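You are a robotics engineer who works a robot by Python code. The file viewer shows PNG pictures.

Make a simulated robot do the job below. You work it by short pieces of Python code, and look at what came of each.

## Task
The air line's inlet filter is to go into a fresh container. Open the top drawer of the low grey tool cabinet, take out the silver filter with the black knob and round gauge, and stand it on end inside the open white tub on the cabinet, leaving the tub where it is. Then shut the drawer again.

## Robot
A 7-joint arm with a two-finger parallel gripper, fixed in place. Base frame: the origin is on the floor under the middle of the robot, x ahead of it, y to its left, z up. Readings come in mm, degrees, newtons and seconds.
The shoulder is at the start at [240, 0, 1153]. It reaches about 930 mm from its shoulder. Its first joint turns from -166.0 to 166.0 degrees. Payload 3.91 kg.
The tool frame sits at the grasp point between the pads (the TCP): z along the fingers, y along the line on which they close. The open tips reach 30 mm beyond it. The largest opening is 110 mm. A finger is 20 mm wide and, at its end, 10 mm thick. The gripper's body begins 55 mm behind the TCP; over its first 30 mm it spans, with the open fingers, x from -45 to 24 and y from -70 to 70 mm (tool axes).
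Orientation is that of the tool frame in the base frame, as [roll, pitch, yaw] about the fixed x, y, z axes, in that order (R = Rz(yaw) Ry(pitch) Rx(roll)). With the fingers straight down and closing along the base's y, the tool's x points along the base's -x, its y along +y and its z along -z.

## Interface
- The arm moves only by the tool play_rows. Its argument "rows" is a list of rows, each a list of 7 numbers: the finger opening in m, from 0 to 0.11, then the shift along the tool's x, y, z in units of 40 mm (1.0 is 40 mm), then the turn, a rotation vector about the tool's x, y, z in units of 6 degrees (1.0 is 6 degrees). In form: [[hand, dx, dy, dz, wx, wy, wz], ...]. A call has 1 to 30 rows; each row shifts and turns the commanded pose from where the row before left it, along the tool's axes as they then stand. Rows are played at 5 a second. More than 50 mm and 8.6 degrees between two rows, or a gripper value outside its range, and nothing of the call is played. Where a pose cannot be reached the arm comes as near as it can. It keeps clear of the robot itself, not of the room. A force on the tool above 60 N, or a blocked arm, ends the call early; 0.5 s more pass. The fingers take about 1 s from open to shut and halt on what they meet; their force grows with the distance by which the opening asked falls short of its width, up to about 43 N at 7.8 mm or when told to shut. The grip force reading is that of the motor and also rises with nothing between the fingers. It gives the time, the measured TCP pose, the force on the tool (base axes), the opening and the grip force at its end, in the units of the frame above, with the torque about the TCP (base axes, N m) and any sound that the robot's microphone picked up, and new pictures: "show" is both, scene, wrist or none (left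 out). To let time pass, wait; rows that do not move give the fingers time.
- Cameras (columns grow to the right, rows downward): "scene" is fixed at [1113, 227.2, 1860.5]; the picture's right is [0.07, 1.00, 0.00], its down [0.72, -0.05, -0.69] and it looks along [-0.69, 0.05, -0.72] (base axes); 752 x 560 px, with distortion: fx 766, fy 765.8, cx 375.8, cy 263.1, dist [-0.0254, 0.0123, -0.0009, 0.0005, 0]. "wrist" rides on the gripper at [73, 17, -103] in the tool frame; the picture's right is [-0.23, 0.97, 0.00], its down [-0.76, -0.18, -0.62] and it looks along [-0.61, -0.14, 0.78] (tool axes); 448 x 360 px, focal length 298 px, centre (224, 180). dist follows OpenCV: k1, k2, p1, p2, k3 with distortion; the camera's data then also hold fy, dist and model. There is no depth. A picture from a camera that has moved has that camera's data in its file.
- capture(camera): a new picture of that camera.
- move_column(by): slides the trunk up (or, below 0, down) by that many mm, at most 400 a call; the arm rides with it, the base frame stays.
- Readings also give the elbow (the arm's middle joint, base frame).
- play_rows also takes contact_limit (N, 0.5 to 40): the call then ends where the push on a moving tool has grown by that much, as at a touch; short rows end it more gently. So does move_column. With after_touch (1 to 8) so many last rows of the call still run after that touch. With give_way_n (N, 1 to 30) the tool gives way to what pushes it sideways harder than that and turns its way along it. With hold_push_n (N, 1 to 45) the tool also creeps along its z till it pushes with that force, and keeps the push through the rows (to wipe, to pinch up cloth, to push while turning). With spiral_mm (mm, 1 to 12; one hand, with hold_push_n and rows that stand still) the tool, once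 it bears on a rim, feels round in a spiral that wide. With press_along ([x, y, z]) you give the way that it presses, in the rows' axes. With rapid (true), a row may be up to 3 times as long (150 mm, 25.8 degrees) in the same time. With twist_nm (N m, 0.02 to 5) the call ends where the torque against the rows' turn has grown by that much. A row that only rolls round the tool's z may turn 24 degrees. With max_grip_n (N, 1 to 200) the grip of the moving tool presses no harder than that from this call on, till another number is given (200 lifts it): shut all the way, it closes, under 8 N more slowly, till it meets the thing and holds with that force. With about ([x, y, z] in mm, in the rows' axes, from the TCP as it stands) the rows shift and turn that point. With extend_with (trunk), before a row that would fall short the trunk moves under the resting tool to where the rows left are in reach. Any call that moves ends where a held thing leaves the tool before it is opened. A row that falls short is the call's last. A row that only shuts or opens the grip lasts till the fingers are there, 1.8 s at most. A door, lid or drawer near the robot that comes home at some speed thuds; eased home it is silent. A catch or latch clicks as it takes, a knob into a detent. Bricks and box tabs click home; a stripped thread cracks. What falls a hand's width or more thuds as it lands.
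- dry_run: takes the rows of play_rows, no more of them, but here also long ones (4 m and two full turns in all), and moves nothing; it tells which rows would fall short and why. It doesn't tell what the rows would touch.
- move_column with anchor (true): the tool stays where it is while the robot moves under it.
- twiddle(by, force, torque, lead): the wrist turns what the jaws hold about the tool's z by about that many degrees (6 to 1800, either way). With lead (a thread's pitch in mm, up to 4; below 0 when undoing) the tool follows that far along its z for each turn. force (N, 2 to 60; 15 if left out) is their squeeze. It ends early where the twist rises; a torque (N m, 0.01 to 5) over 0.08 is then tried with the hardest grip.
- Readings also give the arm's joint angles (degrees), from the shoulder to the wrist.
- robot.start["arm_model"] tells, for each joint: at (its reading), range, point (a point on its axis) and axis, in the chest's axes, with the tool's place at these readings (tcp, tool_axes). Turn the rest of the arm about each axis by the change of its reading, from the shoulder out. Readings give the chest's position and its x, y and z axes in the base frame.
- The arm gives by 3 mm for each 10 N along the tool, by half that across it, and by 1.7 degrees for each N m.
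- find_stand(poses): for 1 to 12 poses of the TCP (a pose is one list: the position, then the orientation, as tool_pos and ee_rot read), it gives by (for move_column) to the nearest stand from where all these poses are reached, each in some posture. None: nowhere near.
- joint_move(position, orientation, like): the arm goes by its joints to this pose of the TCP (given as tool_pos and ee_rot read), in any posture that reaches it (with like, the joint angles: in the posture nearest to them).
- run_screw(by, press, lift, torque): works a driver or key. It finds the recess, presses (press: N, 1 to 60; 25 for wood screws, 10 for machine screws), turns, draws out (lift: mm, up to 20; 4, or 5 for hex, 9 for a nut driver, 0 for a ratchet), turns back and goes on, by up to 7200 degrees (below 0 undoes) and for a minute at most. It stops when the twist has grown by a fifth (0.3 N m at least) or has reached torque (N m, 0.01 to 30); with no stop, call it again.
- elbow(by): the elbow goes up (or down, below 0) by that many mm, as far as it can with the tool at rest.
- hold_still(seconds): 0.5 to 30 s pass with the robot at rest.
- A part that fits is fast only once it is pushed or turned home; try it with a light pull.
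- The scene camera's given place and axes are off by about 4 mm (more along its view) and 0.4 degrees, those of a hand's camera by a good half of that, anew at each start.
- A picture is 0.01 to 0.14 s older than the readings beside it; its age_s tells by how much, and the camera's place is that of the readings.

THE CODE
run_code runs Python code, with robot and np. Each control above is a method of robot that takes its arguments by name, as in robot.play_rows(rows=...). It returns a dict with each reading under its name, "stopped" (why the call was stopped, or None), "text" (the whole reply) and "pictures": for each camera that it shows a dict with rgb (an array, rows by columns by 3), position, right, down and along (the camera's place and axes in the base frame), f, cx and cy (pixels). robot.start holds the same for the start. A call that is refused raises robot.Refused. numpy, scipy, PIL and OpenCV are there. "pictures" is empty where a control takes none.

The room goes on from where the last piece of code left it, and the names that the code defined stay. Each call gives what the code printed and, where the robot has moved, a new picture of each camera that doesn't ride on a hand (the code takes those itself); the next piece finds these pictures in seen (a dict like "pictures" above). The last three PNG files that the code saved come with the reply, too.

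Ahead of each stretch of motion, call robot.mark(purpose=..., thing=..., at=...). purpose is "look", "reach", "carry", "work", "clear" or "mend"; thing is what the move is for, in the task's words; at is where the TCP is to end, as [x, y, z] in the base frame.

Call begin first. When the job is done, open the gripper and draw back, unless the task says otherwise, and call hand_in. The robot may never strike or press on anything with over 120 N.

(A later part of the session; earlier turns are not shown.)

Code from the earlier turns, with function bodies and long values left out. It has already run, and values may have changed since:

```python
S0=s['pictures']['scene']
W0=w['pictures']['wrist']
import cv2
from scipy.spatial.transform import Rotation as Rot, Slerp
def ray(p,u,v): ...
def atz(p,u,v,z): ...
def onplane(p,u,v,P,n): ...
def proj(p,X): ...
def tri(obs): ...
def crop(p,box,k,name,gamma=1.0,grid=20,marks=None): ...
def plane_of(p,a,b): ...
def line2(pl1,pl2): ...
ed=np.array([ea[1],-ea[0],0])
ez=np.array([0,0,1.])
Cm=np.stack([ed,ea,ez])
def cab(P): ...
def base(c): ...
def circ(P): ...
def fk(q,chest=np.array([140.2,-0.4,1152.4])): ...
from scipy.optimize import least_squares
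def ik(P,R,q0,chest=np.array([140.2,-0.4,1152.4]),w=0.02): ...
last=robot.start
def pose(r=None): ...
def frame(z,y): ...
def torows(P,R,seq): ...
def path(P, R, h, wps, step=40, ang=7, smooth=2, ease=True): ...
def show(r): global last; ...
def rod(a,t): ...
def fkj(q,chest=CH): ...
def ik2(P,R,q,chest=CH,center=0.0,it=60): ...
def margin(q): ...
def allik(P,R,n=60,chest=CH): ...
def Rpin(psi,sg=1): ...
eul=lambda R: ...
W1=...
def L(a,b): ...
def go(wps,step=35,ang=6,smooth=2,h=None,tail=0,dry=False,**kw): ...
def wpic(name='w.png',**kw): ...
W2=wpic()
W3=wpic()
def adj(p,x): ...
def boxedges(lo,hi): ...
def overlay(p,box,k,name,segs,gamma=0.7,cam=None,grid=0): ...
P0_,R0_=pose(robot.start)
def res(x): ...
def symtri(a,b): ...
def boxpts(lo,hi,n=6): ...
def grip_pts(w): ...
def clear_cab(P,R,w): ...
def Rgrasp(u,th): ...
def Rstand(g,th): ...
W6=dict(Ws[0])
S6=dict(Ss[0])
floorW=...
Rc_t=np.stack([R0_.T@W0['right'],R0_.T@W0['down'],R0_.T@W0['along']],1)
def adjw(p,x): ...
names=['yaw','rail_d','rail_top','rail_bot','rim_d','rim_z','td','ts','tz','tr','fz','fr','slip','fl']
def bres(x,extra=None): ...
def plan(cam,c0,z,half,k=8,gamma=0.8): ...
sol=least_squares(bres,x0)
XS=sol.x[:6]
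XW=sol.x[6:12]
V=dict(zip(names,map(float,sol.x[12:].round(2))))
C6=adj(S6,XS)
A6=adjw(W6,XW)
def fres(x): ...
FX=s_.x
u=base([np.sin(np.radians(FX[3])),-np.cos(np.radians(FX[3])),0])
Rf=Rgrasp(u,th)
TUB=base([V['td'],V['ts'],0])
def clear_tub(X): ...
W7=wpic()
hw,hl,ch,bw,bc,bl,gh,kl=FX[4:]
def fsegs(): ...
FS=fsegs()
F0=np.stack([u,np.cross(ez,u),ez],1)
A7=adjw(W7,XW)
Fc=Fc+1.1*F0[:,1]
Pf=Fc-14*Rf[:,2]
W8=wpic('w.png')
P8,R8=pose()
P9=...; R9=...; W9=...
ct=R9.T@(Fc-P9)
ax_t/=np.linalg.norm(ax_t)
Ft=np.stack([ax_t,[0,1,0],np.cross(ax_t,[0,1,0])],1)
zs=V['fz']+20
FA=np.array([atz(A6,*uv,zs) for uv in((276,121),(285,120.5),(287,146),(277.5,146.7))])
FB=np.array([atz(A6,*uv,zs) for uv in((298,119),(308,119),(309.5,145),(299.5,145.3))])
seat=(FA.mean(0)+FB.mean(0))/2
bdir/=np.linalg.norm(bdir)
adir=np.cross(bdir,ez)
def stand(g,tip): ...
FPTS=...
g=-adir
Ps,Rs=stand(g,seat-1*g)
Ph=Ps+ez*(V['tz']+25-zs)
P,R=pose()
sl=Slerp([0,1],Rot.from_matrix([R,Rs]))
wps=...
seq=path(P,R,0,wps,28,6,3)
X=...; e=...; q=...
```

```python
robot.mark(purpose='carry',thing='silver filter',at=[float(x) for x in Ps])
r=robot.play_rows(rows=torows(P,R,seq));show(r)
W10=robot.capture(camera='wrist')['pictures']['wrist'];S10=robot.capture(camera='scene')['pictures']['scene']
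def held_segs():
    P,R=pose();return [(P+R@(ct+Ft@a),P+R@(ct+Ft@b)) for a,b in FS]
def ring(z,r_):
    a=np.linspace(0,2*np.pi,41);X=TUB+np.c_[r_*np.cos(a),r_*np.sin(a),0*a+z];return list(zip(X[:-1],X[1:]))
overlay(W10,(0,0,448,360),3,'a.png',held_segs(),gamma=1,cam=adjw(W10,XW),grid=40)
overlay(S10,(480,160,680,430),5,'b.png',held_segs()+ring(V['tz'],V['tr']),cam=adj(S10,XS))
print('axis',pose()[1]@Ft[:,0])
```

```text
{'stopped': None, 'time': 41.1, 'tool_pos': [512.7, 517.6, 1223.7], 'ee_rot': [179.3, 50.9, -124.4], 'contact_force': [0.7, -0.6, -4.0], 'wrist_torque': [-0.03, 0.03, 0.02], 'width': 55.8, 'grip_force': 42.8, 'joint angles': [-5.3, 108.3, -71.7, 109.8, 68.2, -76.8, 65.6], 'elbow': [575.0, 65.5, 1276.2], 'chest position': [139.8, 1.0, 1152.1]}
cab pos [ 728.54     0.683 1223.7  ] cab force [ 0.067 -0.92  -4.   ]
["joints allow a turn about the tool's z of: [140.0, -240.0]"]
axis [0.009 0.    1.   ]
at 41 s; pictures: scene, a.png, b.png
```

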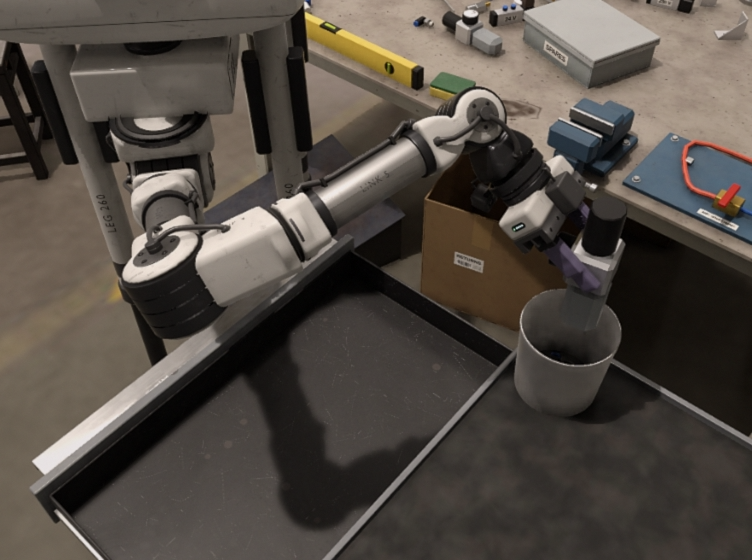

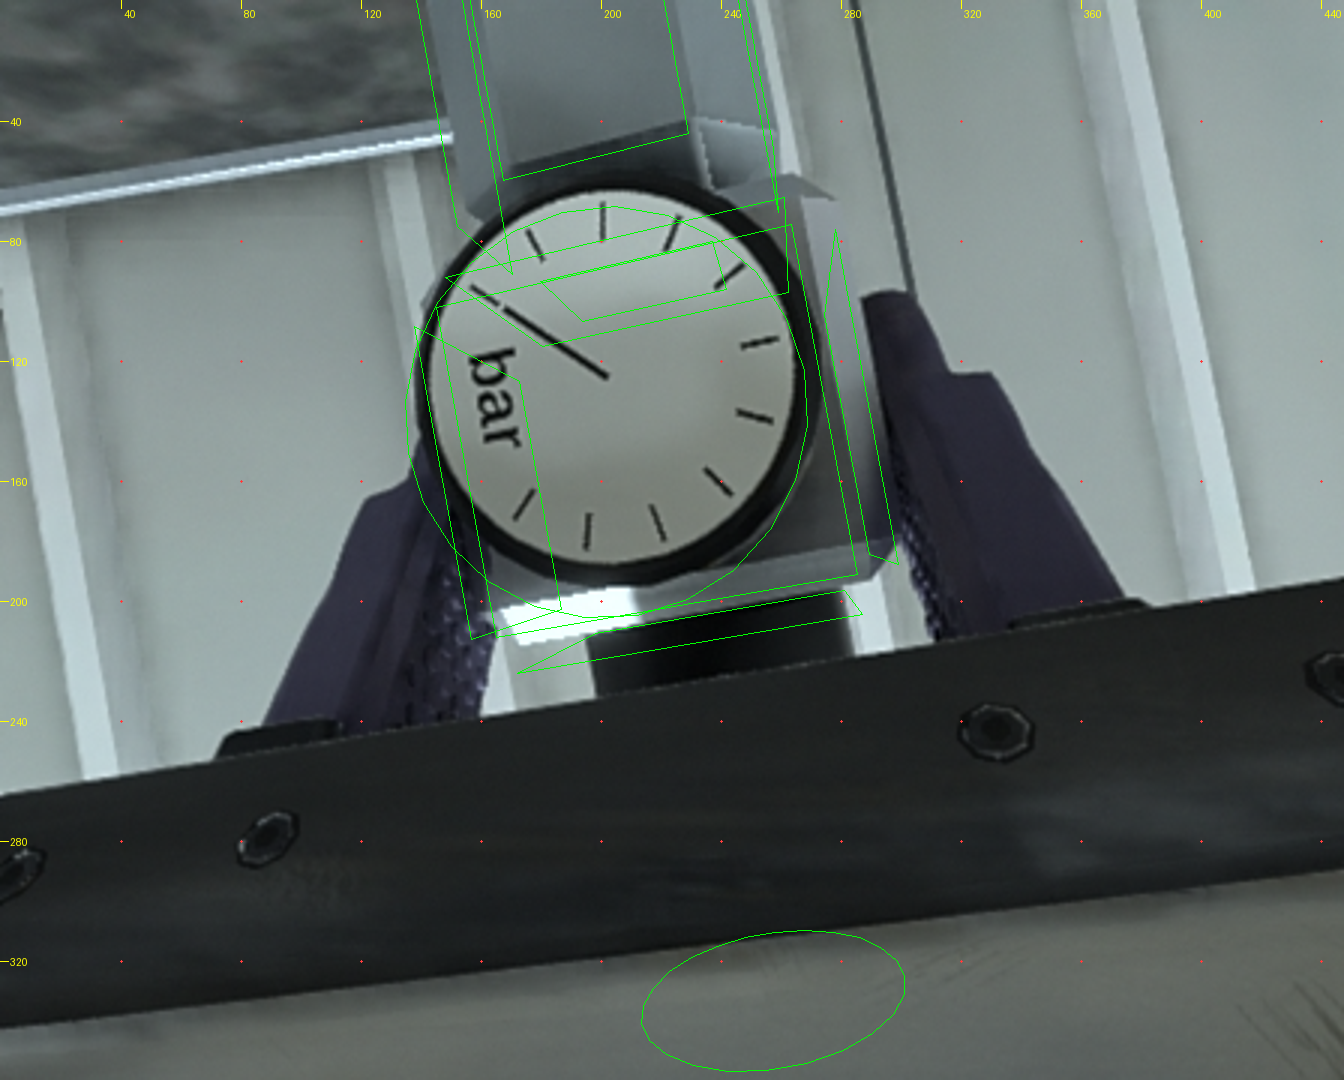

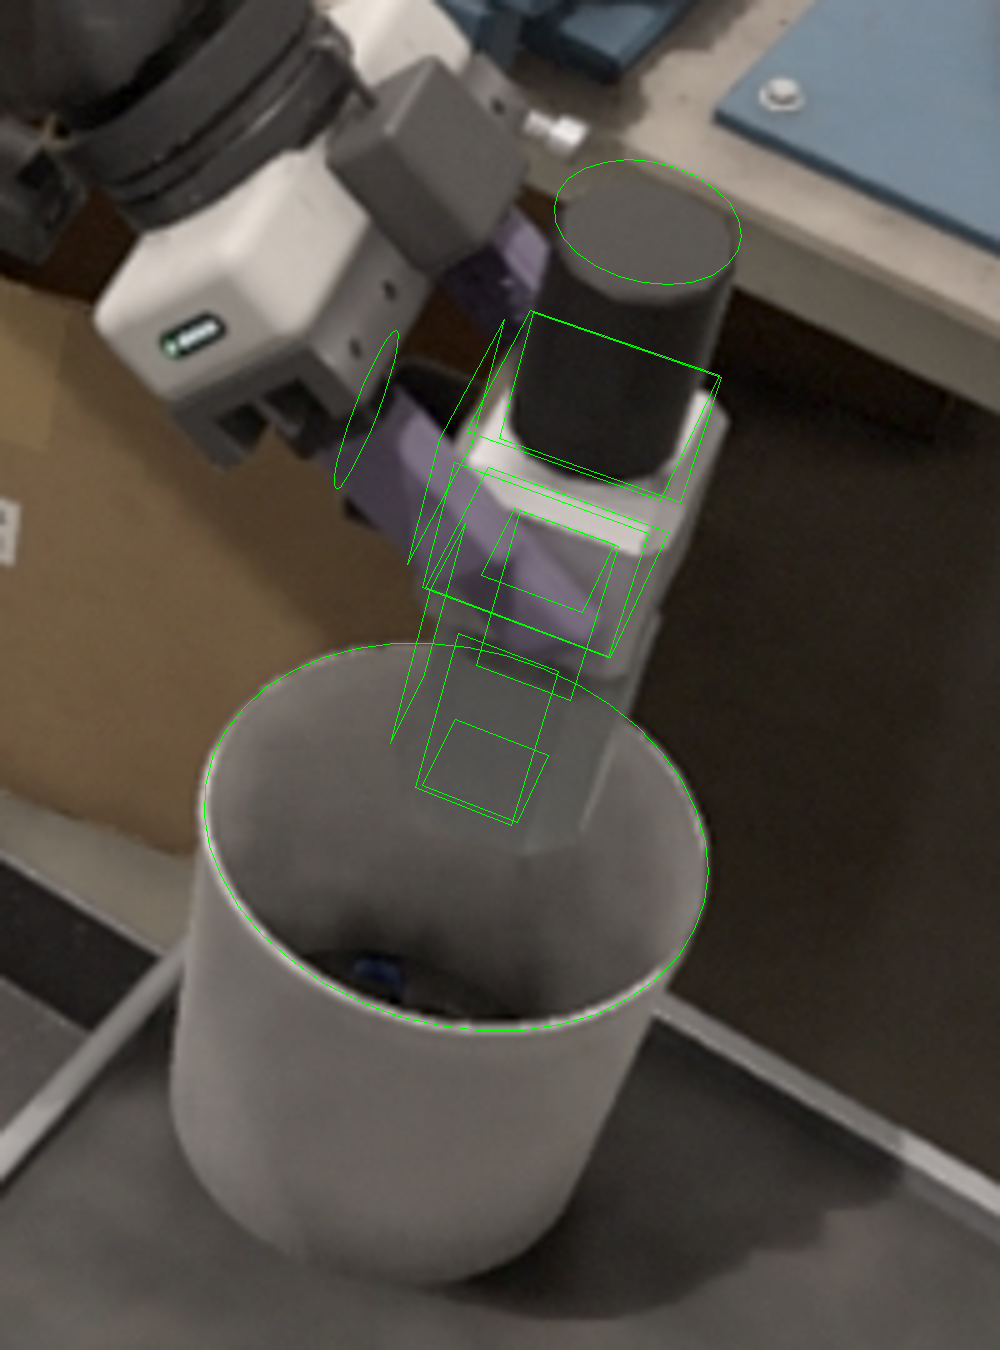

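```python
P10,R10=pose()
E=lambda e:Rot.from_euler('xyz',e,degrees=True).as_matrix()
D=[(W0,P0_,R0_),(W1,np.array([639.7,-2.1,985.2]),E([90.1,-0.2,163.2])),(W2,np.array([701.8,169.9,916.0]),E([90.3,0,163.4])),(W3,np.array([519,-12,915.3]),E([89.7,.2,163])),(W6,np.array([519.8,463.4,1185.3]),E([179.9,-39.6,153.1])),(W7,np.array([481.3,320.3,953.2]),E([179.9,-39.4,153.7])),(W8,P8,R8),(W9,P9,R9),(W10,P10,R10)]
for W,P_,R_ in D:
    Rc=np.stack([W['right'],W['down'],W['along']],1)
    print(R_.T@(W['position']-P_),'base diff',W['position']-P_-R_@[73,17,-103],np.degrees(Rot.from_matrix(Rc@(R_@Rc_t).T).as_rotvec()))
Ss=[robot.capture(camera='scene')['pictures']['scene'] for _ in range(3)]
S10['rgb']=np.mean([w_['rgb'] for w_ in Ss],0).astype(np.uint8)
im=np.clip(S10['rgb']*1.9,0,255).astype(np.uint8)
crop(im,(545,185,640,345),8,'b.png',grid=10)
```

```text
[  74.88    14.6   -103.169] base diff [-1.88  -2.4    0.173] [-0.  0.  0.]
[  72.218   14.77  -102.142] base diff [ 0.988  0.593 -2.234] [-0.005 -0.311 -0.234]
[  73.549   15.259 -103.399] base diff [-0.642 -0.235 -1.739] [-0.043 -0.026 -0.085]
[  72.275   17.599 -104.32 ] base diff [ 0.305 -1.477  0.594] [-0.053 -0.025  0.112]
[  70.988   17.059 -102.955] base diff [ 1.384 -0.636 -1.318] [0.106 0.036 0.203]
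[  71.669   18.067 -102.992] base diff [ 1.391  0.503 -0.85 ] [ 0.063 -0.033  0.063]
[  71.512   17.294 -104.005] base diff [ 1.729 -0.546 -0.155] [-0.024 -0.028  0.216]
[  70.354   17.492 -104.114] base diff [ 2.682 -0.818 -0.791] [-0.023  0.14   0.298]
[  73.484   16.027 -101.809] base diff [ 1.145 -0.023 -1.134] [-0.119 -0.06   0.082]
at 41 s; pictures: b.png
```

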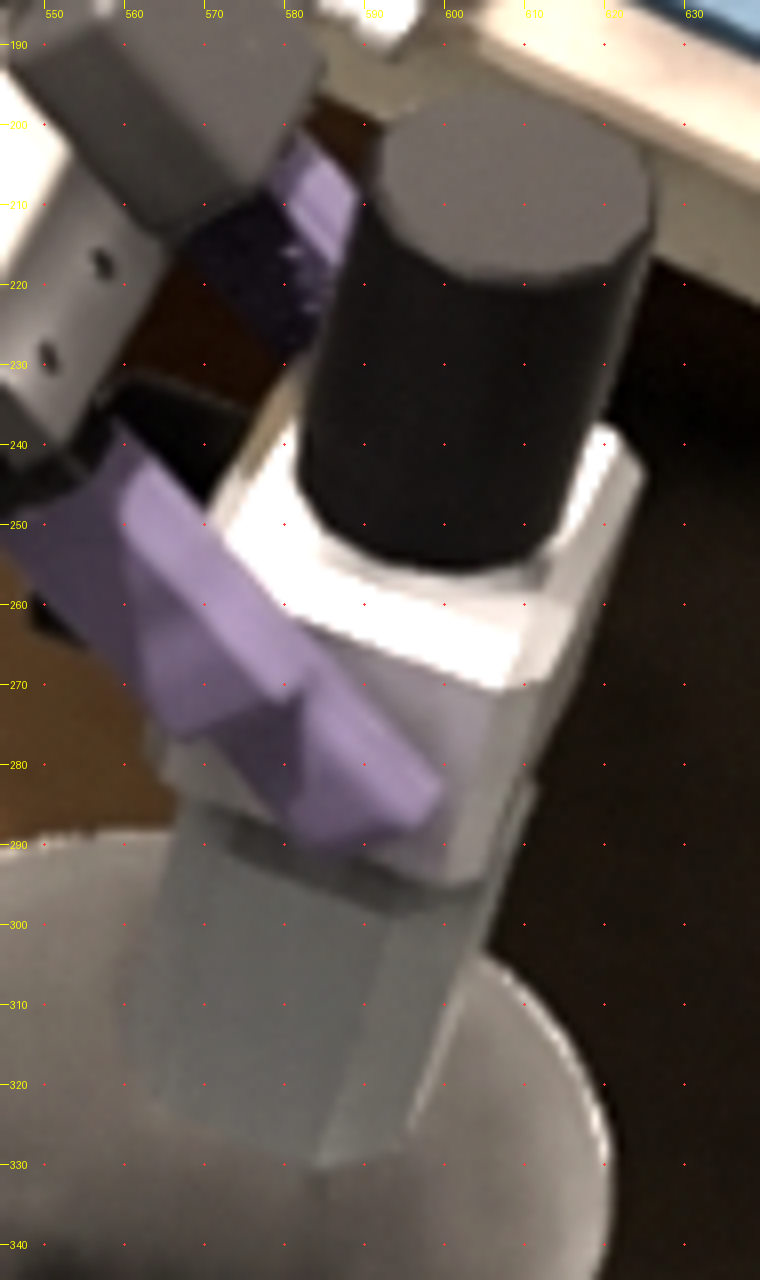

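```python
C10=adj(S10,XS)
camt=np.mean([R_.T@(W['position']-P_) for W,P_,R_ in D],0);print(camt)
def campose(W):
    Rc=np.stack([W['right'],W['down'],W['along']],1);R_=Rc@Rc_t.T;return W['position']-R_@camt,R_
for W,uv in((W8,(198,126)),(W9,(201.7,125))):
    Pc,Rcc=campose(W);G=atz(adjw(W,XW),*uv,928.5);print('ct',Rcc.T@(G-gh*ez-Pc),'axis',Rcc.T@u,cab(G))
ct=Rcc.T@(G-gh*ez-Pc)
M=[((kl,0,0),(608.5,207.5)),((hl-ch,-hw,-hw+ch),(607,270.7)),((-hl+ch,-hw,-hw+ch),(599.5,295)),((hl-ch,hw-ch,-hw),(625.2,244)),((hl,hw-ch,-hw+ch),(620.7,238)),((-bl+bc,-bw,-bw+bc),(584,330.3)),((-bl+bc,-bw+bc,-bw),(595.3,327.5)),((-bl+bc,-bw,bw-bc),(564,323))]
Pc,Rcc=campose(W10)
print('by tool',P10+R10@ct,'by cam',Pc+Rcc@ct,Rcc@Ft[:,0])
c0=(P10+R10@ct+Pc+Rcc@ct)/2
def f(x):
    Fm=Rot.from_rotvec(np.radians(x[3:])).as_matrix()@R10@Ft
    return np.r_[np.concatenate([proj(C10,c0+x[:3]+Fm@X)[0]-uv for X,uv in M])/0.6,x[:3]/4,x[3:]/1]
s_=least_squares(f,np.zeros(6));Fm=Rot.from_rotvec(np.radians(s_.x[3:])).as_matrix()@R10@Ft
print(s_.x,s_.fun.round(1),'centre',c0+s_.x[:3],'axis',Fm[:,0],'tip',c0+s_.x[:3]-bl*Fm[:,0],'seat',seat,'tub',TUB)
```

```text
[  72.325   16.463 -103.212]
ct [-0.372  0.256 13.696] axis [-0.777 -0.001 -0.629] [558.691 -92.887 928.5  ]
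ct [ 0.032  1.862 13.119] axis [-0.778  0.001 -0.628] [560.471 -93.035 928.5  ]
by tool [ 516.761  527.111 1215.416] by cam [ 517.172  527.247 1213.498] [0.008 0.002 1.   ]
[ 3.782 -0.762 -3.569  1.006 -1.56  -0.052] [-3.8  0.4  1.6 -1.1  2.5  0.6  0.9 -0.4  2.3  1.5 -1.4 -0.5 -2.  -0.4
 -0.2 -0.3  0.9 -0.2 -0.9  1.  -1.6 -0.1] centre [ 520.749  526.417 1210.888] axis [-0.018 -0.018  1.   ] tip [ 522.64   528.264 1105.544] seat [515.096 526.176 984.62 ] tub [516.477 523.319   0.   ]
at 41 s; pictures: none, as the robot has not moved
```

```python
Wl=[W0,W1,W2,W6,W7,W8,W9];Wo=[dict(w_) for w_ in Wl]
def bres2(x):
    global W0,W1,W2,W6
    dp=x[26:47].reshape(7,3);Wn=[dict(w_,position=w_['position']+d_) for w_,d_ in zip(Wo,dp)]
    W0,W1,W2,W6=Wn[:4];r=list(bres(x[:26]));W0,W1,W2,W6=Wo[:4]
    c=adj(S6,x[:6]);A=[adjw(w_,x[6:12]) for w_ in Wn]
    G=x[47:50]
    for cam,uv,sg in((c,(413,372),.6),(A[3],(144.5,198),.6),(A[4],(218,117),.8),(A[5],(198,126),1),(A[6],(201.7,125),4)):r+=list((proj(cam,G)[0]-uv)/sg)
    P9c,R9c=campose(Wn[6]);ct_=R9c.T@(atz(A[6],201.7,125,G[2])-gh*ez-P9c)
    cc=(P10+Pc)/2+Rcc@ct_+x[50:53];Fm=Rot.from_rotvec(np.radians(x[53:56])).as_matrix()@Rcc@Ft
    for X,uv in M[1:]:r+=list((proj(c,cc+Fm@X)[0]-uv)/0.9)
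    r+=list(dp.ravel()/1.0)+list(x[50:53]/0.9)+list(x[53:56]/0.4)+[ct_[1]/0.7]
    bres2.out=(cc,Fm,A[3],ct_);return np.array(r)
s2=least_squares(bres2,np.r_[sol.x,np.zeros(21),base([558.7,-93,928.5]),np.zeros(6)]);bres2(s2.x)
V2=dict(zip(names,map(float,s2.x[12:26].round(2))));cc,Fm,A6b,ct_=bres2.out
print(s2.x[:12],V2,(s2.fun**2).sum(),len(s2.fun));print(s2.x[26:])
seat2=np.mean([atz(A6b,*uv,V2['fz']+20) for uv in((276,121),(285,120.5),(287,146),(277.5,146.7),(298,119),(308,119),(309.5,145),(299.5,145.3))],0)
print('centre',cc,'axis',Fm[:,0],'seat',seat2,'tub',base([V2['td'],V2['ts'],0]),ct_)
```

```text
[-0.433 -0.189 -0.234  1.751  2.545 -3.117 -0.153  0.122  0.24  -0.824
 -0.003  0.709] {'yaw': 0.31, 'rail_d': 625.83, 'rail_top': 926.73, 'rail_bot': 903.65, 'rim_d': 659.03, 'rim_z': 969.78, 'td': 733.48, 'ts': 3.32, 'tz': 1087.3, 'tr': 64.01, 'fz': 965.37, 'fr': 56.43, 'slip': 1.26, 'fl': 0.03} 67.37307114196727 208
[  1.175   1.776   0.336  -0.004  -0.004   0.155   0.163   0.163   0.055
  -0.041  -0.081   0.018  -0.322  -0.376   0.087   0.234   0.147  -0.076
  -0.407  -0.408   0.23  457.518 330.482 928.133   0.548  -0.707  -0.773
   1.035  -0.708   0.147]
centre [ 519.303  525.983 1211.976] axis [-0.004 -0.016  1.   ] seat [512.88  525.768 985.37 ] tub [514.308 522.964   0.   ] [ 0.966  0.096 14.646]
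at 41 s; pictures: none, as the robot has not moved
```

```python
P,R=pose()
dR=Rot.from_rotvec(np.cross([0.004,-0.004,1],ez)).as_matrix();Rn=dR@R
Pn=P+np.array([-4.2,-0.6,0])
robot.mark(purpose='carry',thing='silver filter',at=[float(x) for x in Pn-122*ez])
go([(Pn-25*ez,Rn,0),(Pn-110*ez,Rn,0)],step=16,smooth=3,h=0)
S11=robot.capture(camera='scene')['pictures']['scene'];W11=robot.capture(camera='wrist')['pictures']['wrist']
crop(np.clip(S11['rgb']*1.6,0,255).astype(np.uint8),(480,220,660,430),6,'b.png',grid=10);crop(W11,(0,0,448,360),3,'a.png',grid=40)
Pc,Rcc=campose(W11);P,R=pose();print('centre by tool',P+R@ct,'by cam',Pc+Rcc@ct,R@Ft[:,0],Rcc@Ft[:,0])
```

```text
{'stopped': None, 'time': 43.3, 'tool_pos': [506.4, 516.1, 1117.1], 'ee_rot': [179.8, 51.2, -124.0], 'contact_force': [-0.1, 0.0, 3.5], 'wrist_torque': [-0.01, 0.04, 0.0], 'width': 55.8, 'grip_force': 43.1, 'joint angles': [-4.8, 101.2, -82.2, 117.7, 55.0, -73.5, 74.1], 'elbow': [588.2, 63.2, 1227.2], 'chest position': [139.9, -0.6, 1151.5]}
cab pos [ 723.038    4.098 1117.1  ] cab force [-0.07   0.071  3.5  ]
["joints allow a turn about the tool's z of: [210.0, -260.0]"]
centre by tool [ 510.521  525.622 1108.859] by cam [ 511.266  524.321 1107.216] [ 0.002 -0.001  1.   ] [-0.001  0.001  1.   ]
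at 43 s; pictures: scene, b.png, a.png
```

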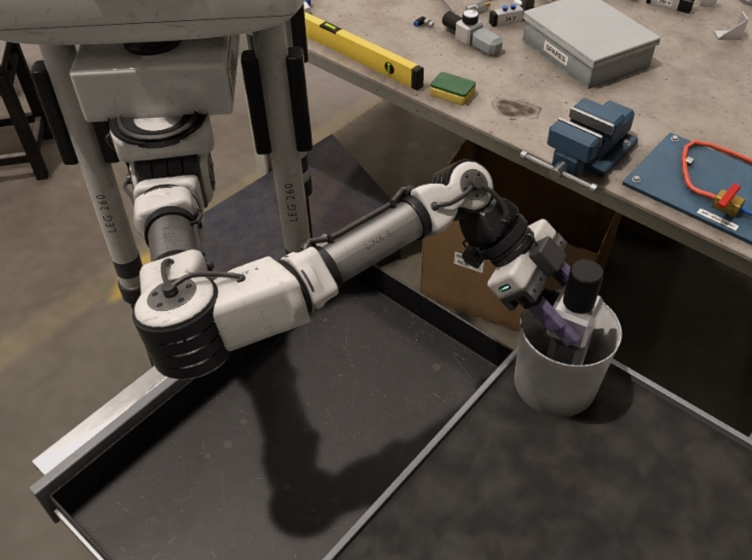

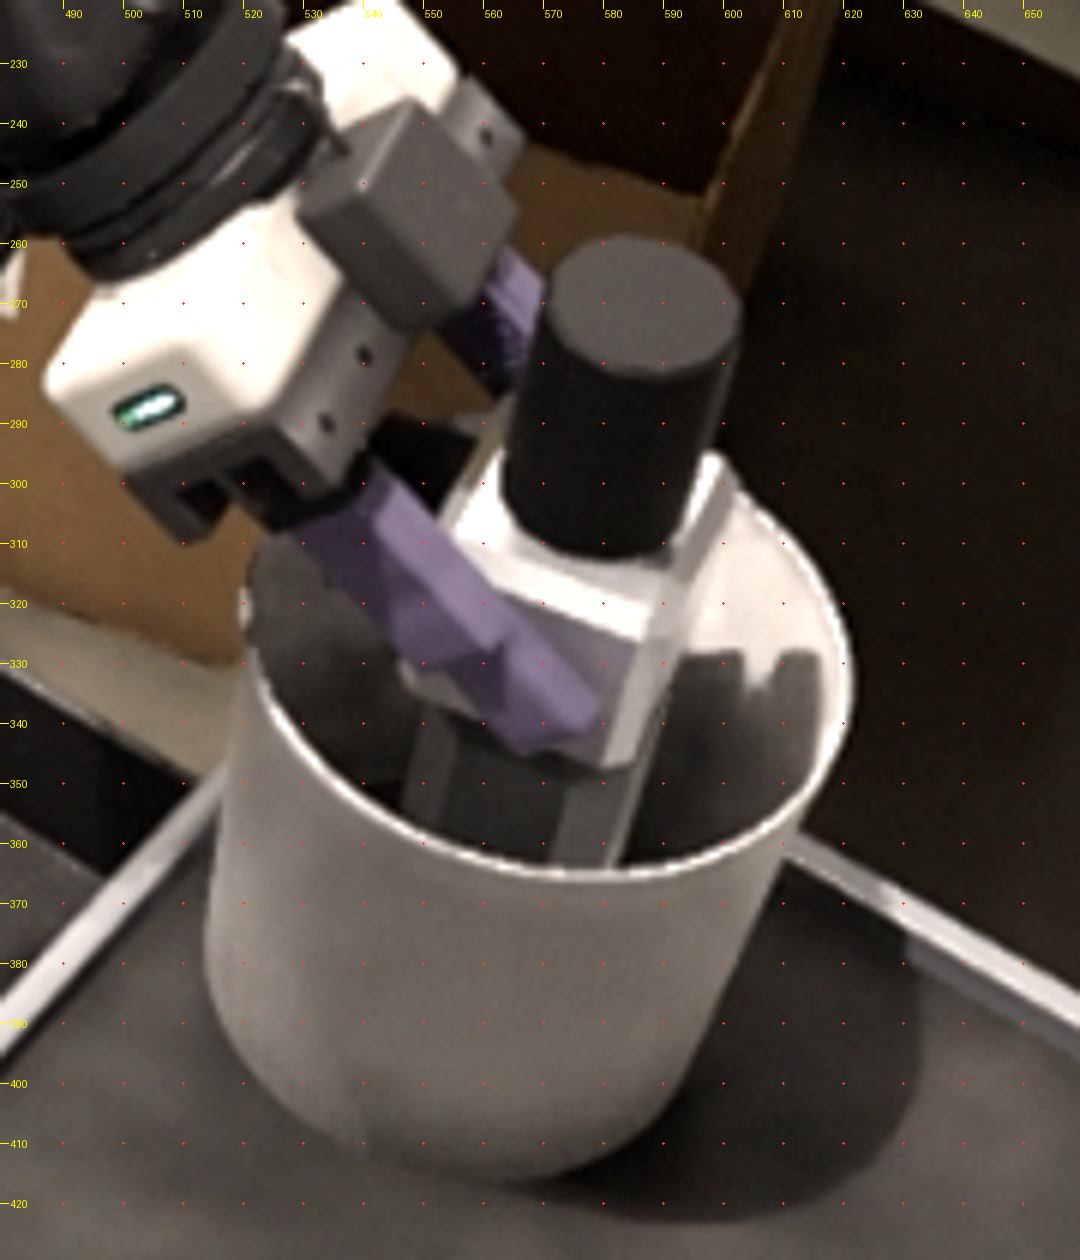

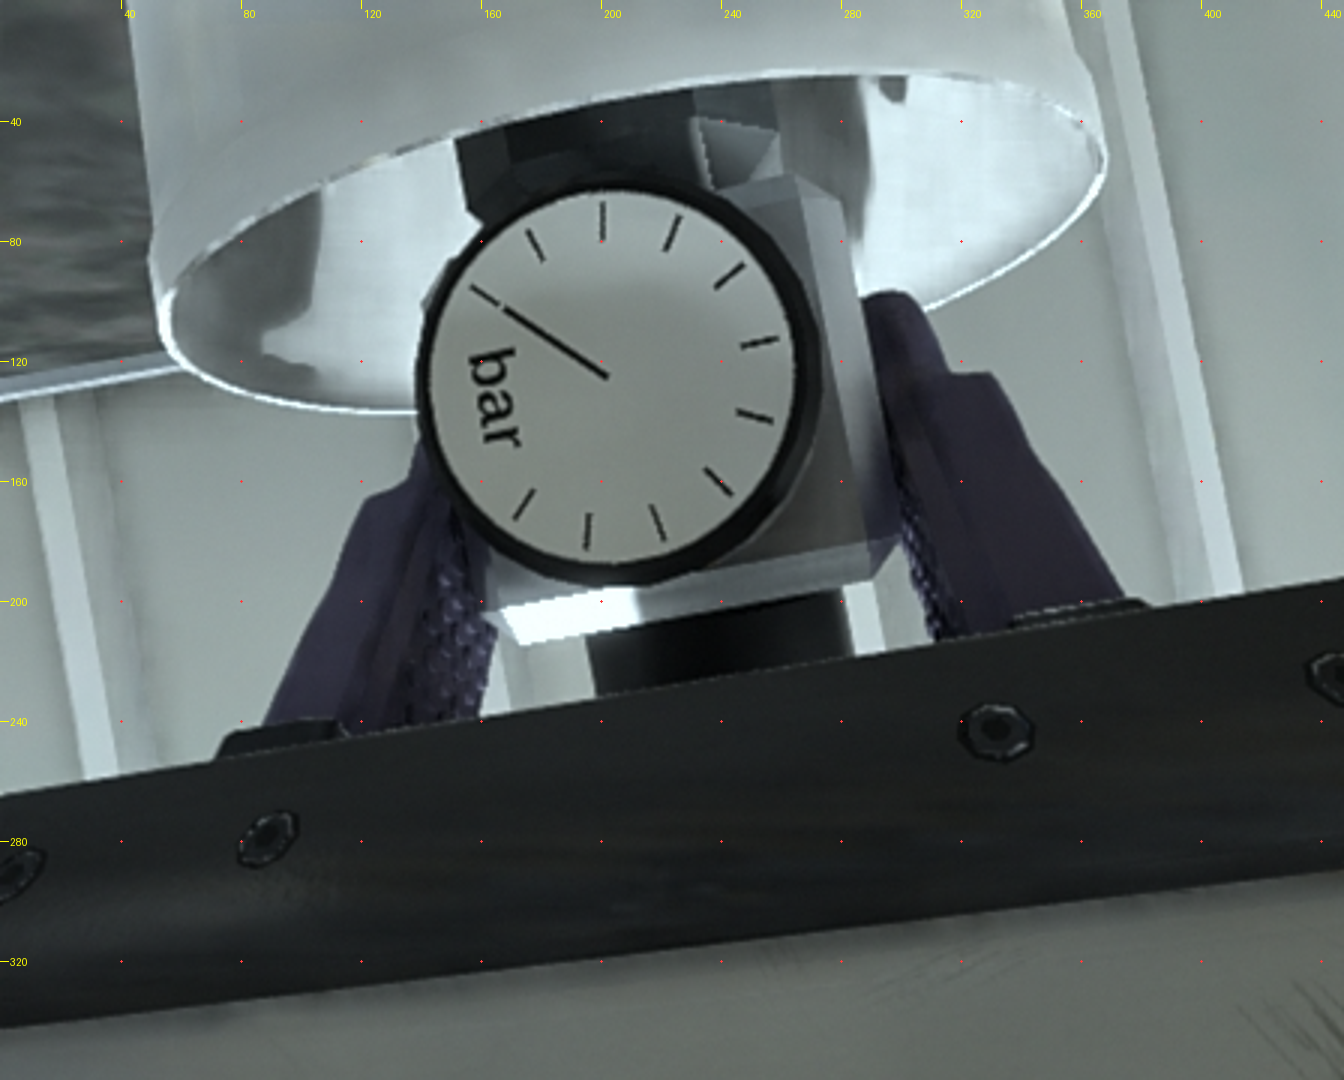

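```python
rs=[robot.capture(camera='wrist') for _ in range(6)]
print([ (r_.get('contact_force'),r_.get('wrist_torque')) for r_ in rs]);print(rs[0]['text'])
XS2,XW2=s2.x[:6],s2.x[6:12];Cb=adj(S0,XS2)
print('collar',tri([(Cb,555.5,353.5),(A6b,280,116.5)]))
for z in (965,970,975,980,985):
    c_,r_,_=circ([atz(A6b,*uv,z) for uv in floorW]);print(z,c_,round(r_,1),[round(np.linalg.norm(atz(Cb,*uv,z)[:2]-c_),1) for uv in((540,350.5),(549,349.5),(557,350.3),(570,354),(582,362))])
rim11=[(54,107),(60,93),(80,77),(110,59.5),(150,45),(200,33),(250,25.5),(290,24),(325,27.5),(350,35.5),(366.5,53),(360,68),(340,86),(310,103),(135,137),(110,136),(80,131),(62,121)]
for xw in(XW,XW2,np.zeros(6)):
    A=adjw(W11,xw)
    def f(x):
        a=np.linspace(0,2*np.pi,4000);U=proj(A,np.c_[x[0]+64*np.cos(a),x[1]+64*np.sin(a),0*a+x[2]])
        return [cv2.pointPolygonTest(U.astype(np.float32),(float(p[0]),float(p[1])),True) for p in rim11]
    s_=least_squares(f,[515,523,1087],diff_step=1e-4);print(s_.x,np.abs(s_.fun).max())
```

```text
[(None, None), (None, None), (None, None), (None, None), (None, None), (None, None)]
taken
collar (array([492.617, 523.859, 998.14 ]), [array([ 0.078, -0.034]), array([-0.152,  0.074])])
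965 [514.656 523.309] 56.6 [np.float64(54.2), np.float64(54.1), np.float64(53.8), np.float64(54.1), np.float64(53.7)]
970 [514.974 522.574] 55.7 [np.float64(51.0), np.float64(50.7), np.float64(50.3), np.float64(50.8), np.float64(51.1)]
975 [515.293 521.839] 54.9 [np.float64(47.9), np.float64(47.3), np.float64(46.8), np.float64(47.6), np.float64(48.6)]
980 [515.612 521.104] 54.1 [np.float64(44.9), np.float64(44.0), np.float64(43.3), np.float64(44.4), np.float64(46.2)]
985 [515.93  520.369] 53.3 [np.float64(42.0), np.float64(40.6), np.float64(39.9), np.float64(41.2), np.float64(43.9)]
[ 512.836  522.854 1088.087] 1.3686231611742854
[ 513.967  521.77  1086.561] 1.1257249553610502
[ 513.178  521.599 1086.372] 1.4853161454668258
at 43 s; pictures: none, as the robot has not moved
```

```python
seat3=np.mean([atz(A6b,*uv,1001) for uv in((276,121),(285,120.5),(287,146),(277.5,146.7),(298,119),(308,119),(309.5,145),(299.5,145.3))],0)
off=(np.array([511.3,524.3,0])-[513.3,522.1,0])-(seat3-base([V2['td'],V2['ts'],1001]));print('end off the seat (a,b)',off@adir,off@bdir)
P,R=pose();Pback=P-85*R[:,2]
if abs(off@adir)<3.5 and abs(off@bdir)<5:
    robot.mark(purpose='clear',thing='silver filter',at=[float(x) for x in Pback])
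    r=robot.play_rows(rows=[[h_/1000,0,0,0,0,0,0] for h_ in(54,60,70)]);show(r)
    W12=wpic('a.png');S12=robot.capture(camera='scene')['pictures']['scene']
    crop(np.clip(S12['rgb']*1.6,0,255).astype(np.uint8),(480,220,660,430),6,'b.png',grid=10)
```

```text
end off the seat (a,b) 0.6687269875009927 2.5151676307879423
{'stopped': None, 'time': 45.1, 'tool_pos': [506.9, 516.5, 1117.0], 'ee_rot': [179.7, 51.0, -124.0], 'contact_force': [-0.2, -0.1, 0.3], 'wrist_torque': [-0.02, 0.01, 0.03], 'width': 70.6, 'grip_force': 0.0, 'joint angles': [-4.9, 101.1, -82.0, 117.5, 55.2, -73.6, 73.9], 'elbow': [587.8, 68.3, 1228.2], 'chest position': [140.2, -0.2, 1151.3]}
cab pos [ 723.674    4.025 1117.   ] cab force [-0.212  0.072  0.3  ]
['mean force: [-0.22, 0.07, -0.94]', "joints allow a turn about the tool's z of: [210.0, -260.0]"]
at 45 s; pictures: scene, a.png, b.png
```

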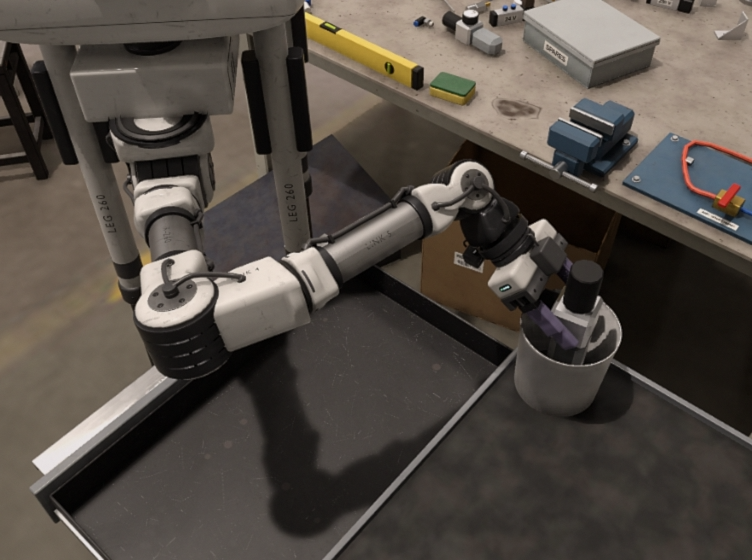

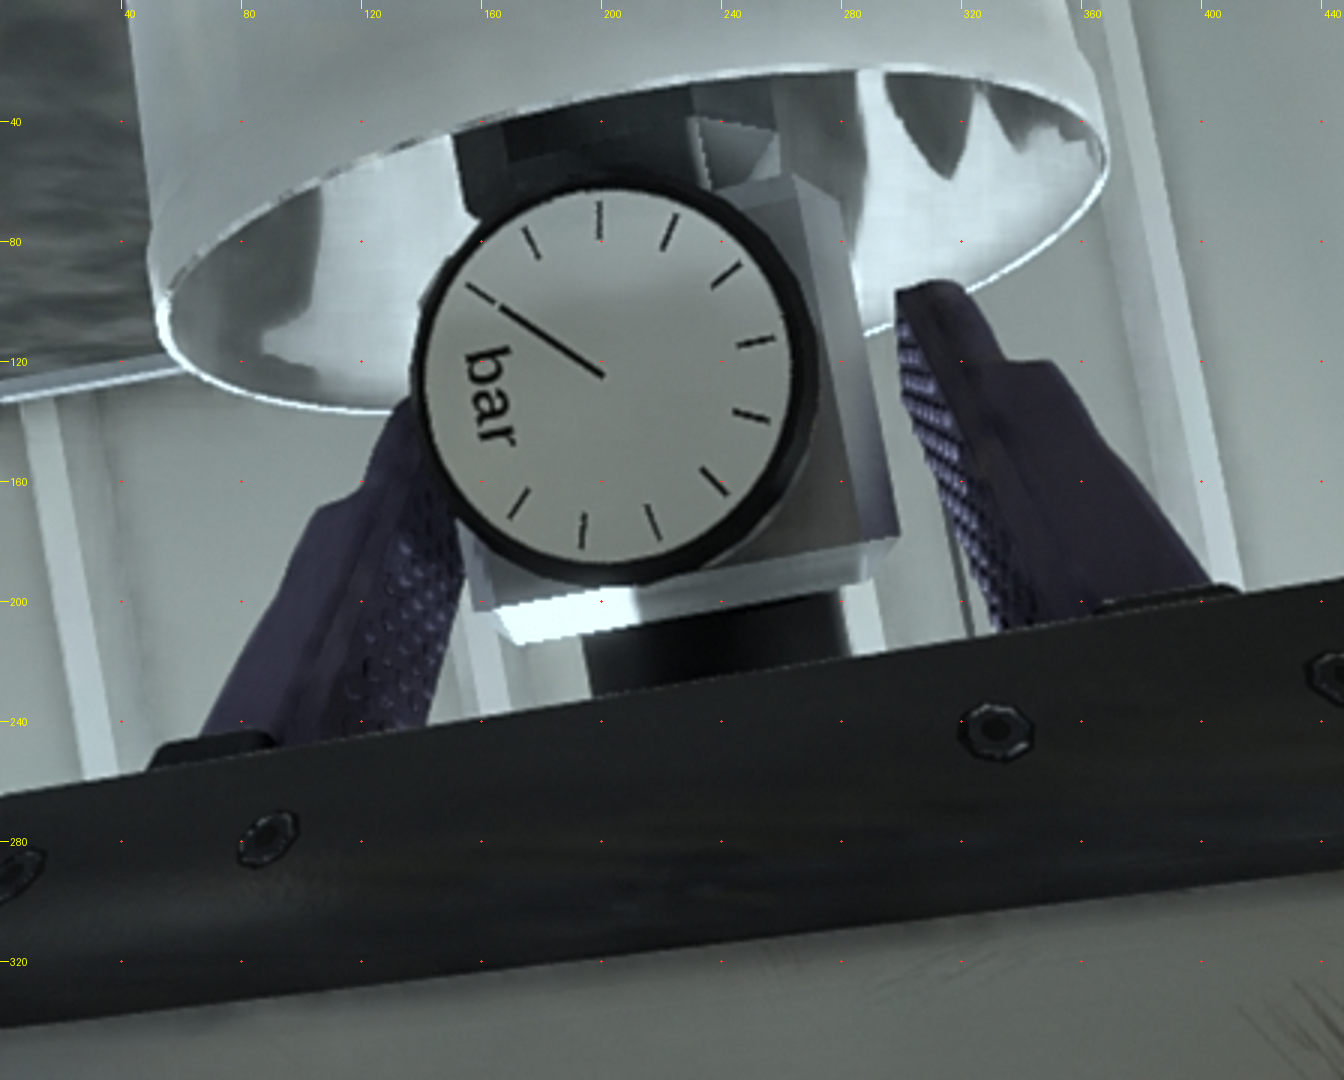

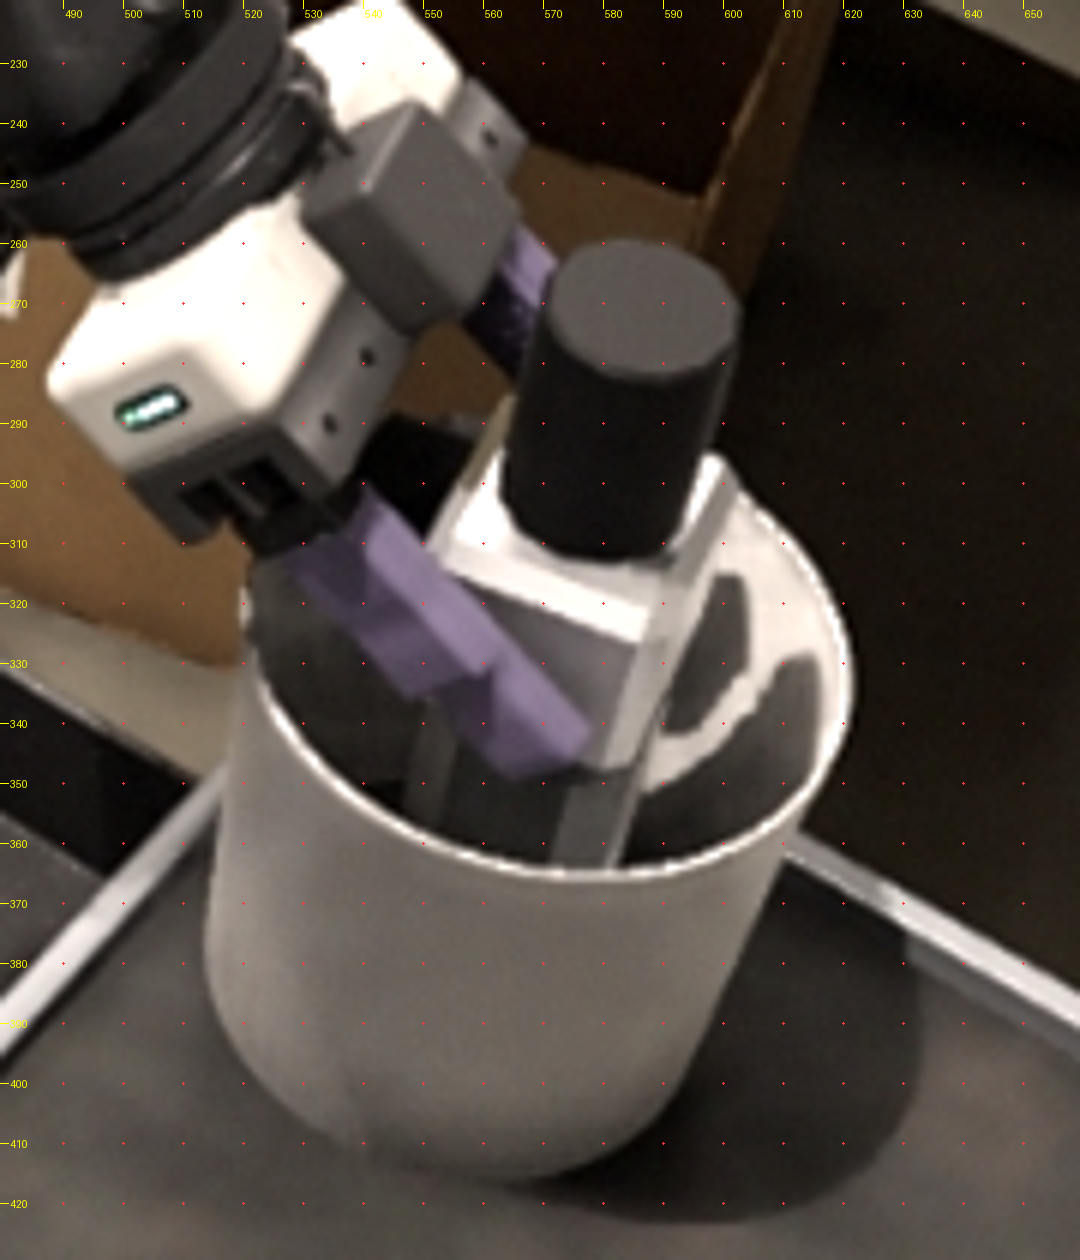

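```python
P,R=pose();Pback=P-90*R[:,2]
Rp=frame(base([0.45,0.5,-0.74]),base([0,0.83,0.56]));lead=np.array([-10,0,29.])
def ppush(d_,s_=-370,z_=916):return base([d_,s_,z_])-Rp@lead
sl=Slerp([0,1],Rot.from_matrix([R,Rp]))
wps=[(Pback,R,70),(base([600,-200,1150]),sl(0.6).as_matrix(),40),(base([450,-350,1080]),Rp,0),(ppush(225,z_=985),Rp,0),(ppush(222),Rp,0),(ppush(236),Rp,0)]
seq=path(P,R,70,wps,32,6,2.5);q=np.array(last['joint angles'])
FW_=P+FPTS@R.T
for p_,r_,h_ in seq+[(ppush(d_),Rp,0) for d_ in (300,400,500,600,626)]:
    q,e=ik2(p_,r_,q,center=3);G=p_+grip_pts(h_)@r_.T;Gc=G@Cm.T
    dr=np.hypot(np.maximum(np.maximum(247-Gc[:,0],Gc[:,0]-298),0),np.maximum(Gc[:,2]-934,0)).min()
    print(cab(p_).round(),round(h_),'filter',np.linalg.norm(G[:,None]-FW_[None],axis=2).min().round(),'tub',clear_tub(G),'cab',clear_cab(p_,r_,h_)[0],'front',dr.round(),q.round(),round(e,1))
print(len(seq),robot.dry_run(rows=torows(P,R,seq+[(ppush(630),Rp,0)]))['text'])
```

```text
[ 719.    3. 1121.] 70 filter 7.0 tub 16.3 cab 125.5 front 321.0 [ -5. 101. -81. 118.  55. -75.  74.] 0.0
[ 705.    0. 1133.] 70 filter 7.0 tub 23.0 cab 136.8 front 317.0 [ -4. 101. -79. 120.  57. -77.  74.] 0.0
[ 683.   -4. 1151.] 70 filter 7.0 tub 37.4 cab 154.8 front 313.0 [ -2. 102. -75. 123.  59. -79.  74.] 0.0
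[ 663.  -15. 1164.] 69 filter 13.0 tub 50.3 cab 167.6 front 311.0 [  0. 102. -72. 126.  62. -81.  74.] 0.0
[ 649.  -36. 1169.] 66 filter 29.0 tub 58.8 cab 170.9 front 309.0 [  4. 100. -68. 129.  66. -82.  73.] 0.0
[ 639.  -64. 1167.] 61 filter 39.0 tub 62.8 cab 165.9 front 305.0 [  9.  97. -66. 131.  69. -81.  71.] 0.0
[ 631.  -94. 1163.] 57 filter 52.0 tub 72.3 cab 160.0 front 301.0 [ 15.  93. -64. 132.  73. -80.  68.] 0.0
[ 622. -124. 1159.] 52 filter 78.0 tub 88.6 cab 155.1 front 297.0 [ 20.  90. -62. 133.  77. -79.  65.] 0.0
[ 613. -154. 1156.] 47 filter 107.0 tub 109.2 cab 151.4 front 292.0 [ 25.  87. -61. 133.  81. -79.  61.] 0.0
[ 603. -182. 1151.] 43 filter 138.0 tub 133.1 cab 148.6 front 286.0 [ 29.  84. -59. 132.  86. -79.  57.] 0.0
[ 589. -208. 1145.] 37 filter 168.0 tub 159.0 cab 146.9 front 276.0 [ 34.  81. -59. 133.  90. -79.  54.] 0.0
[ 570. -230. 1136.] 32 filter 199.0 tub 186.3 cab 147.9 front 261.0 [ 39.  78. -58. 134.  93. -80.  51.] 0.0
[ 549. -251. 1126.] 26 filter 229.0 tub 214.9 cab 151.5 front 245.0 [ 44.  75. -58. 135.  96. -81.  48.] 0.0
[ 528. -272. 1116.] 21 filter 260.0 tub 244.6 cab 156.5 front 229.0 [ 49.  72. -58. 136. 100. -83.  44.] 0.0
[ 507. -293. 1107.] 15 filter 291.0 tub 275.0 cab 164.9 front 215.0 [ 54.  70. -59. 136. 103. -84.  41.] 0.0
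[ 486. -314. 1097.] 10 filter 322.0 tub 306.0 cab 176.1 front 202.0 [ 59.  67. -60. 136. 106. -87.  37.] 0.0
[ 464. -334. 1087.] 4 filter 352.0 tub 337.0 cab 190.2 front 190.0 [ 64.  65. -60. 135. 109. -89.  33.] 0.0
[ 440. -347. 1077.] 1 filter 380.0 tub 364.7 cab 208.6 front 173.0 [ 69.  63. -61. 135. 111. -91.  30.] 0.0
[ 412. -355. 1068.] 0 filter 404.0 tub 389.4 cab 231.2 front 151.0 [ 74.  62. -62. 137. 113. -93.  27.] 0.0
[ 382. -359. 1059.] 0 filter 427.0 tub 412.8 cab 256.9 front 129.0 [ 81.  60. -64. 139. 114. -95.  24.] 0.0
[ 353. -363. 1050.] 0 filter 451.0 tub 437.0 cab 283.6 front 103.0 [ 87.  58. -65. 140. 116. -97.  20.] 0.0
[ 323. -366. 1040.] 0 filter 475.0 tub 461.8 cab 311.1 front 80.0 [  94.   57.  -67.  141.  118. -100.   16.] 0.0
[ 294. -370. 1031.] 0 filter 501.0 tub 487.2 cab 339.2 front 66.0 [ 101.   56.  -69.  141.  119. -102.   11.] 0.0
[ 264. -374. 1022.] 0 filter 527.0 tub 513.0 cab 367.8 front 56.0 [ 108.   56.  -71.  141.  120. -104.    6.] 0.0
[ 235. -378. 1012.] 0 filter 553.0 tub 538.8 cab 396.2 front 47.0 [ 114.   57.  -74.  140.  121. -106.    0.] 0.0
[ 214. -381.  996.] 0 filter 574.0 tub 558.3 cab 416.9 front 40.0 [ 120.   58.  -78.  139.  120. -107.   -6.] 0.0
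[ 203. -382.  973.] 0 filter 589.0 tub 568.9 cab 427.9 front 26.0 [ 124.   59.  -83.  139.  117. -107.  -11.] 0.0
[ 205. -382.  949.] 0 filter 592.0 tub 567.0 cab 425.4 front 19.0 [ 126.   59.  -88.  138.  113. -104.  -15.] 0.0
[ 210. -382.  936.] 0 filter 592.0 tub 563.3 cab 420.9 front 15.0 [ 126.   61.  -92.  138.  111. -102.  -16.] 0.0
[ 214. -382.  934.] 0 filter 590.0 tub 559.8 cab 416.5 front 11.0 [ 126.   62.  -93.  138.  111. -100.  -17.] 0.0
[ 278. -382.  934.] 0 filter 542.0 tub 509.3 cab 352.5 front 0.0 [114.  62. -93. 139. 108. -93.  -8.] 0.0
[ 378. -382.  934.] 0 filter 472.0 tub 436.7 cab 252.5 front 27.0 [ 95.  61. -91. 135. 102. -84.   4.] 0.0
[ 478. -382.  934.] 0 filter 412.0 tub 375.3 cab 152.5 front 62.0 [ 75.  61. -87. 127.  97. -79.  12.] 0.0
[ 578. -382.  934.] 0 filter 369.0 tub 330.2 cab 52.5 front 148.0 [ 57.  63. -82. 114.  95. -74.  16.] 0.0
[ 604. -382.  934.] 0 filter 362.0 tub 321.9 cab 26.5 front 172.0 [ 52.  64. -81. 110.  95. -73.  16.] 0.0
Traceback (most recent call last):
  File "code41", line 13, in <module>
    print(len(seq),robot.dry_run(rows=torows(P,R,seq+[(ppush(630),Rp,0)]))['text'])
                   ~~~~~~~~~~~~~^^^^^^^^^^^^^^^^^^^^^^^^^^^^^^^^^^^^^^^^^^
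Refused: the rows must be a list of 1 to 30 entries
at 45 s; pictures: none, as the robot has not moved
```

```python
def mkplan(zc,roll,s_):
    z=base(zc);z/=np.linalg.norm(z);Rp=frame(z,np.cross(ed,z))@Rot.from_euler('z',roll,degrees=True).as_matrix()
    C=np.array([[a,b,29.] for a in(-10,10) for b in(-10,10)]);dd=(C@Rp.T)@ed;lead=C[dd>dd.max()-1].mean(0)
    pp=lambda d_,z_=916:base([d_,s_,z_])-Rp@lead
    sl=Slerp([0,1],Rot.from_matrix([R,Rp]))
    wps=[(Pback,R,70),(base([590,-220,1140]),sl(0.55).as_matrix(),40),(base([440,s_+60,1070]),sl(0.9).as_matrix(),0),(pp(225,985),Rp,0),(pp(222),Rp,0),(pp(236),Rp,0)]
    return Rp,pp,path(P,R,70,wps,36,7,2.5)
for zc in((0.42,0.1,-0.9),(0.42,0.35,-0.84),(0.45,0.5,-0.74),(0.5,0.7,-0.5),(0.8,0.45,-0.4)):
  for roll in(-90,0,90):
    for s_ in(-450,):
        Rp,pp,seq=mkplan(zc,roll,s_);q=np.array(last['joint angles']);Q=[]
        for p_,r_,h_ in seq:q,e=ik2(p_,r_,q);Q.append(q)
        q1_=q.copy()
        for d_ in range(260,630,30):q,e=ik2(pp(d_),Rp,q);Q.append(q)
        Q=np.array(Q);print(zc,roll,s_,len(seq),'turn',np.degrees(Rot.from_matrix(R.T@Rp).magnitude()).round(),'minq2',Q[:,1].min().round(),'marg',min(margin(x) for x in Q).round(),q1_.round(),q.round(),clear_cab(pp(626),Rp,0)[0])
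```

```text
(0.42, 0.1, -0.9) -90 -450 28 turn 81.0 minq2 57.0 marg 3.0 [ 123.   57.  -84.  141.   91. -100. -116.] [ 50.  64. -76. 113.  71. -86. -78.] 26.6
(0.42, 0.1, -0.9) 0 -450 28 turn 28.0 minq2 53.0 marg 2.0 [ 122.   53.  -82.  141.   89. -104.  -26.] [ 49.  61. -74. 113.  69. -88.  11.] 26.6
(0.42, 0.1, -0.9) 90 -450 30 turn 105.0 minq2 43.0 marg 0.0 [ 120.   43.  -77.  141.   85. -115.   64.] [ 47.  56. -69. 113.  66. -94.  99.] 26.6
(0.42, 0.35, -0.84) -90 -450 28 turn 71.0 minq2 54.0 marg 5.0 [ 116.   54.  -80.  131.  100. -109. -110.] [ 50.  62. -73. 104.  86. -85. -82.] 26.6
(0.42, 0.35, -0.84) 0 -450 28 turn 34.0 minq2 50.0 marg 1.0 [ 115.   50.  -78.  131.   99. -113.  -19.] [ 49.  60. -71. 104.  84. -88.   7.] 26.6
(0.42, 0.35, -0.84) 90 -450 30 turn 115.0 minq2 48.0 marg 0.0 [ 114.   48.  -77.  131.   98. -114.   71.] [ 49.  59. -70. 104.  83. -88.  97.] 26.6
(0.45, 0.5, -0.74) -90 -450 28 turn 65.0 minq2 51.0 marg 2.0 [ 113.   52.  -79.  124.  107. -113. -107.] [ 51.  59. -72.  99.  94. -84. -85.] 26.6
(0.45, 0.5, -0.74) 0 -450 28 turn 41.0 minq2 49.0 marg 0.0 [ 113.   50.  -78.  124.  106. -114.  -16.] [ 50.  58. -71.  99.  93. -85.   5.] 26.6
(0.45, 0.5, -0.74) 90 -450 31 turn 122.0 minq2 49.0 marg 0.0 [ 113.   50.  -78.  124.  106. -114.   74.] [ 50.  58. -71.  99.  93. -85.  95.] 26.6
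(0.5, 0.7, -0.5) -90 -450 28 turn 58.0 minq2 50.0 marg 0.0 [ 111.   51.  -82.  112.  120. -114. -100.] [ 52.  56. -73.  90. 111. -82. -88.] 26.5
(0.5, 0.7, -0.5) 0 -450 28 turn 57.0 minq2 49.0 marg 0.0 [ 111.   51.  -82.  112.  120. -114.  -10.] [ 52.  56. -73.  90. 111. -82.   2.] 26.5
(0.5, 0.7, -0.5) 90 -450 33 turn 137.0 minq2 45.0 marg 0.0 [ 111.   51.  -82.  112.  120. -114.   80.] [ 52.  56. -73.  90. 111. -82.  92.] 26.5
(0.8, 0.45, -0.4) -90 -450 28 turn 50.0 minq2 49.0 marg 0.0 [ 130.   54.  -94.  119.  123.  -93. -112.] [ 68.  50. -84. 108. 100. -57. -86.] 26.2
(0.8, 0.45, -0.4) 0 -450 28 turn 50.0 minq2 35.0 marg 3.0 [ 130.   39.  -86.  119.  115. -106.  -15.] [ 65.  41. -75. 108.  92. -67.   5.] 26.2
(0.8, 0.45, -0.4) 90 -450 33 turn 136.0 minq2 27.0 marg 0.0 [ 127.   30.  -78.  119.  111. -115.   79.] [ 64.  37. -70. 108.  90. -71.  95.] 26.2
at 45 s; pictures: none, as the robot has not moved
```

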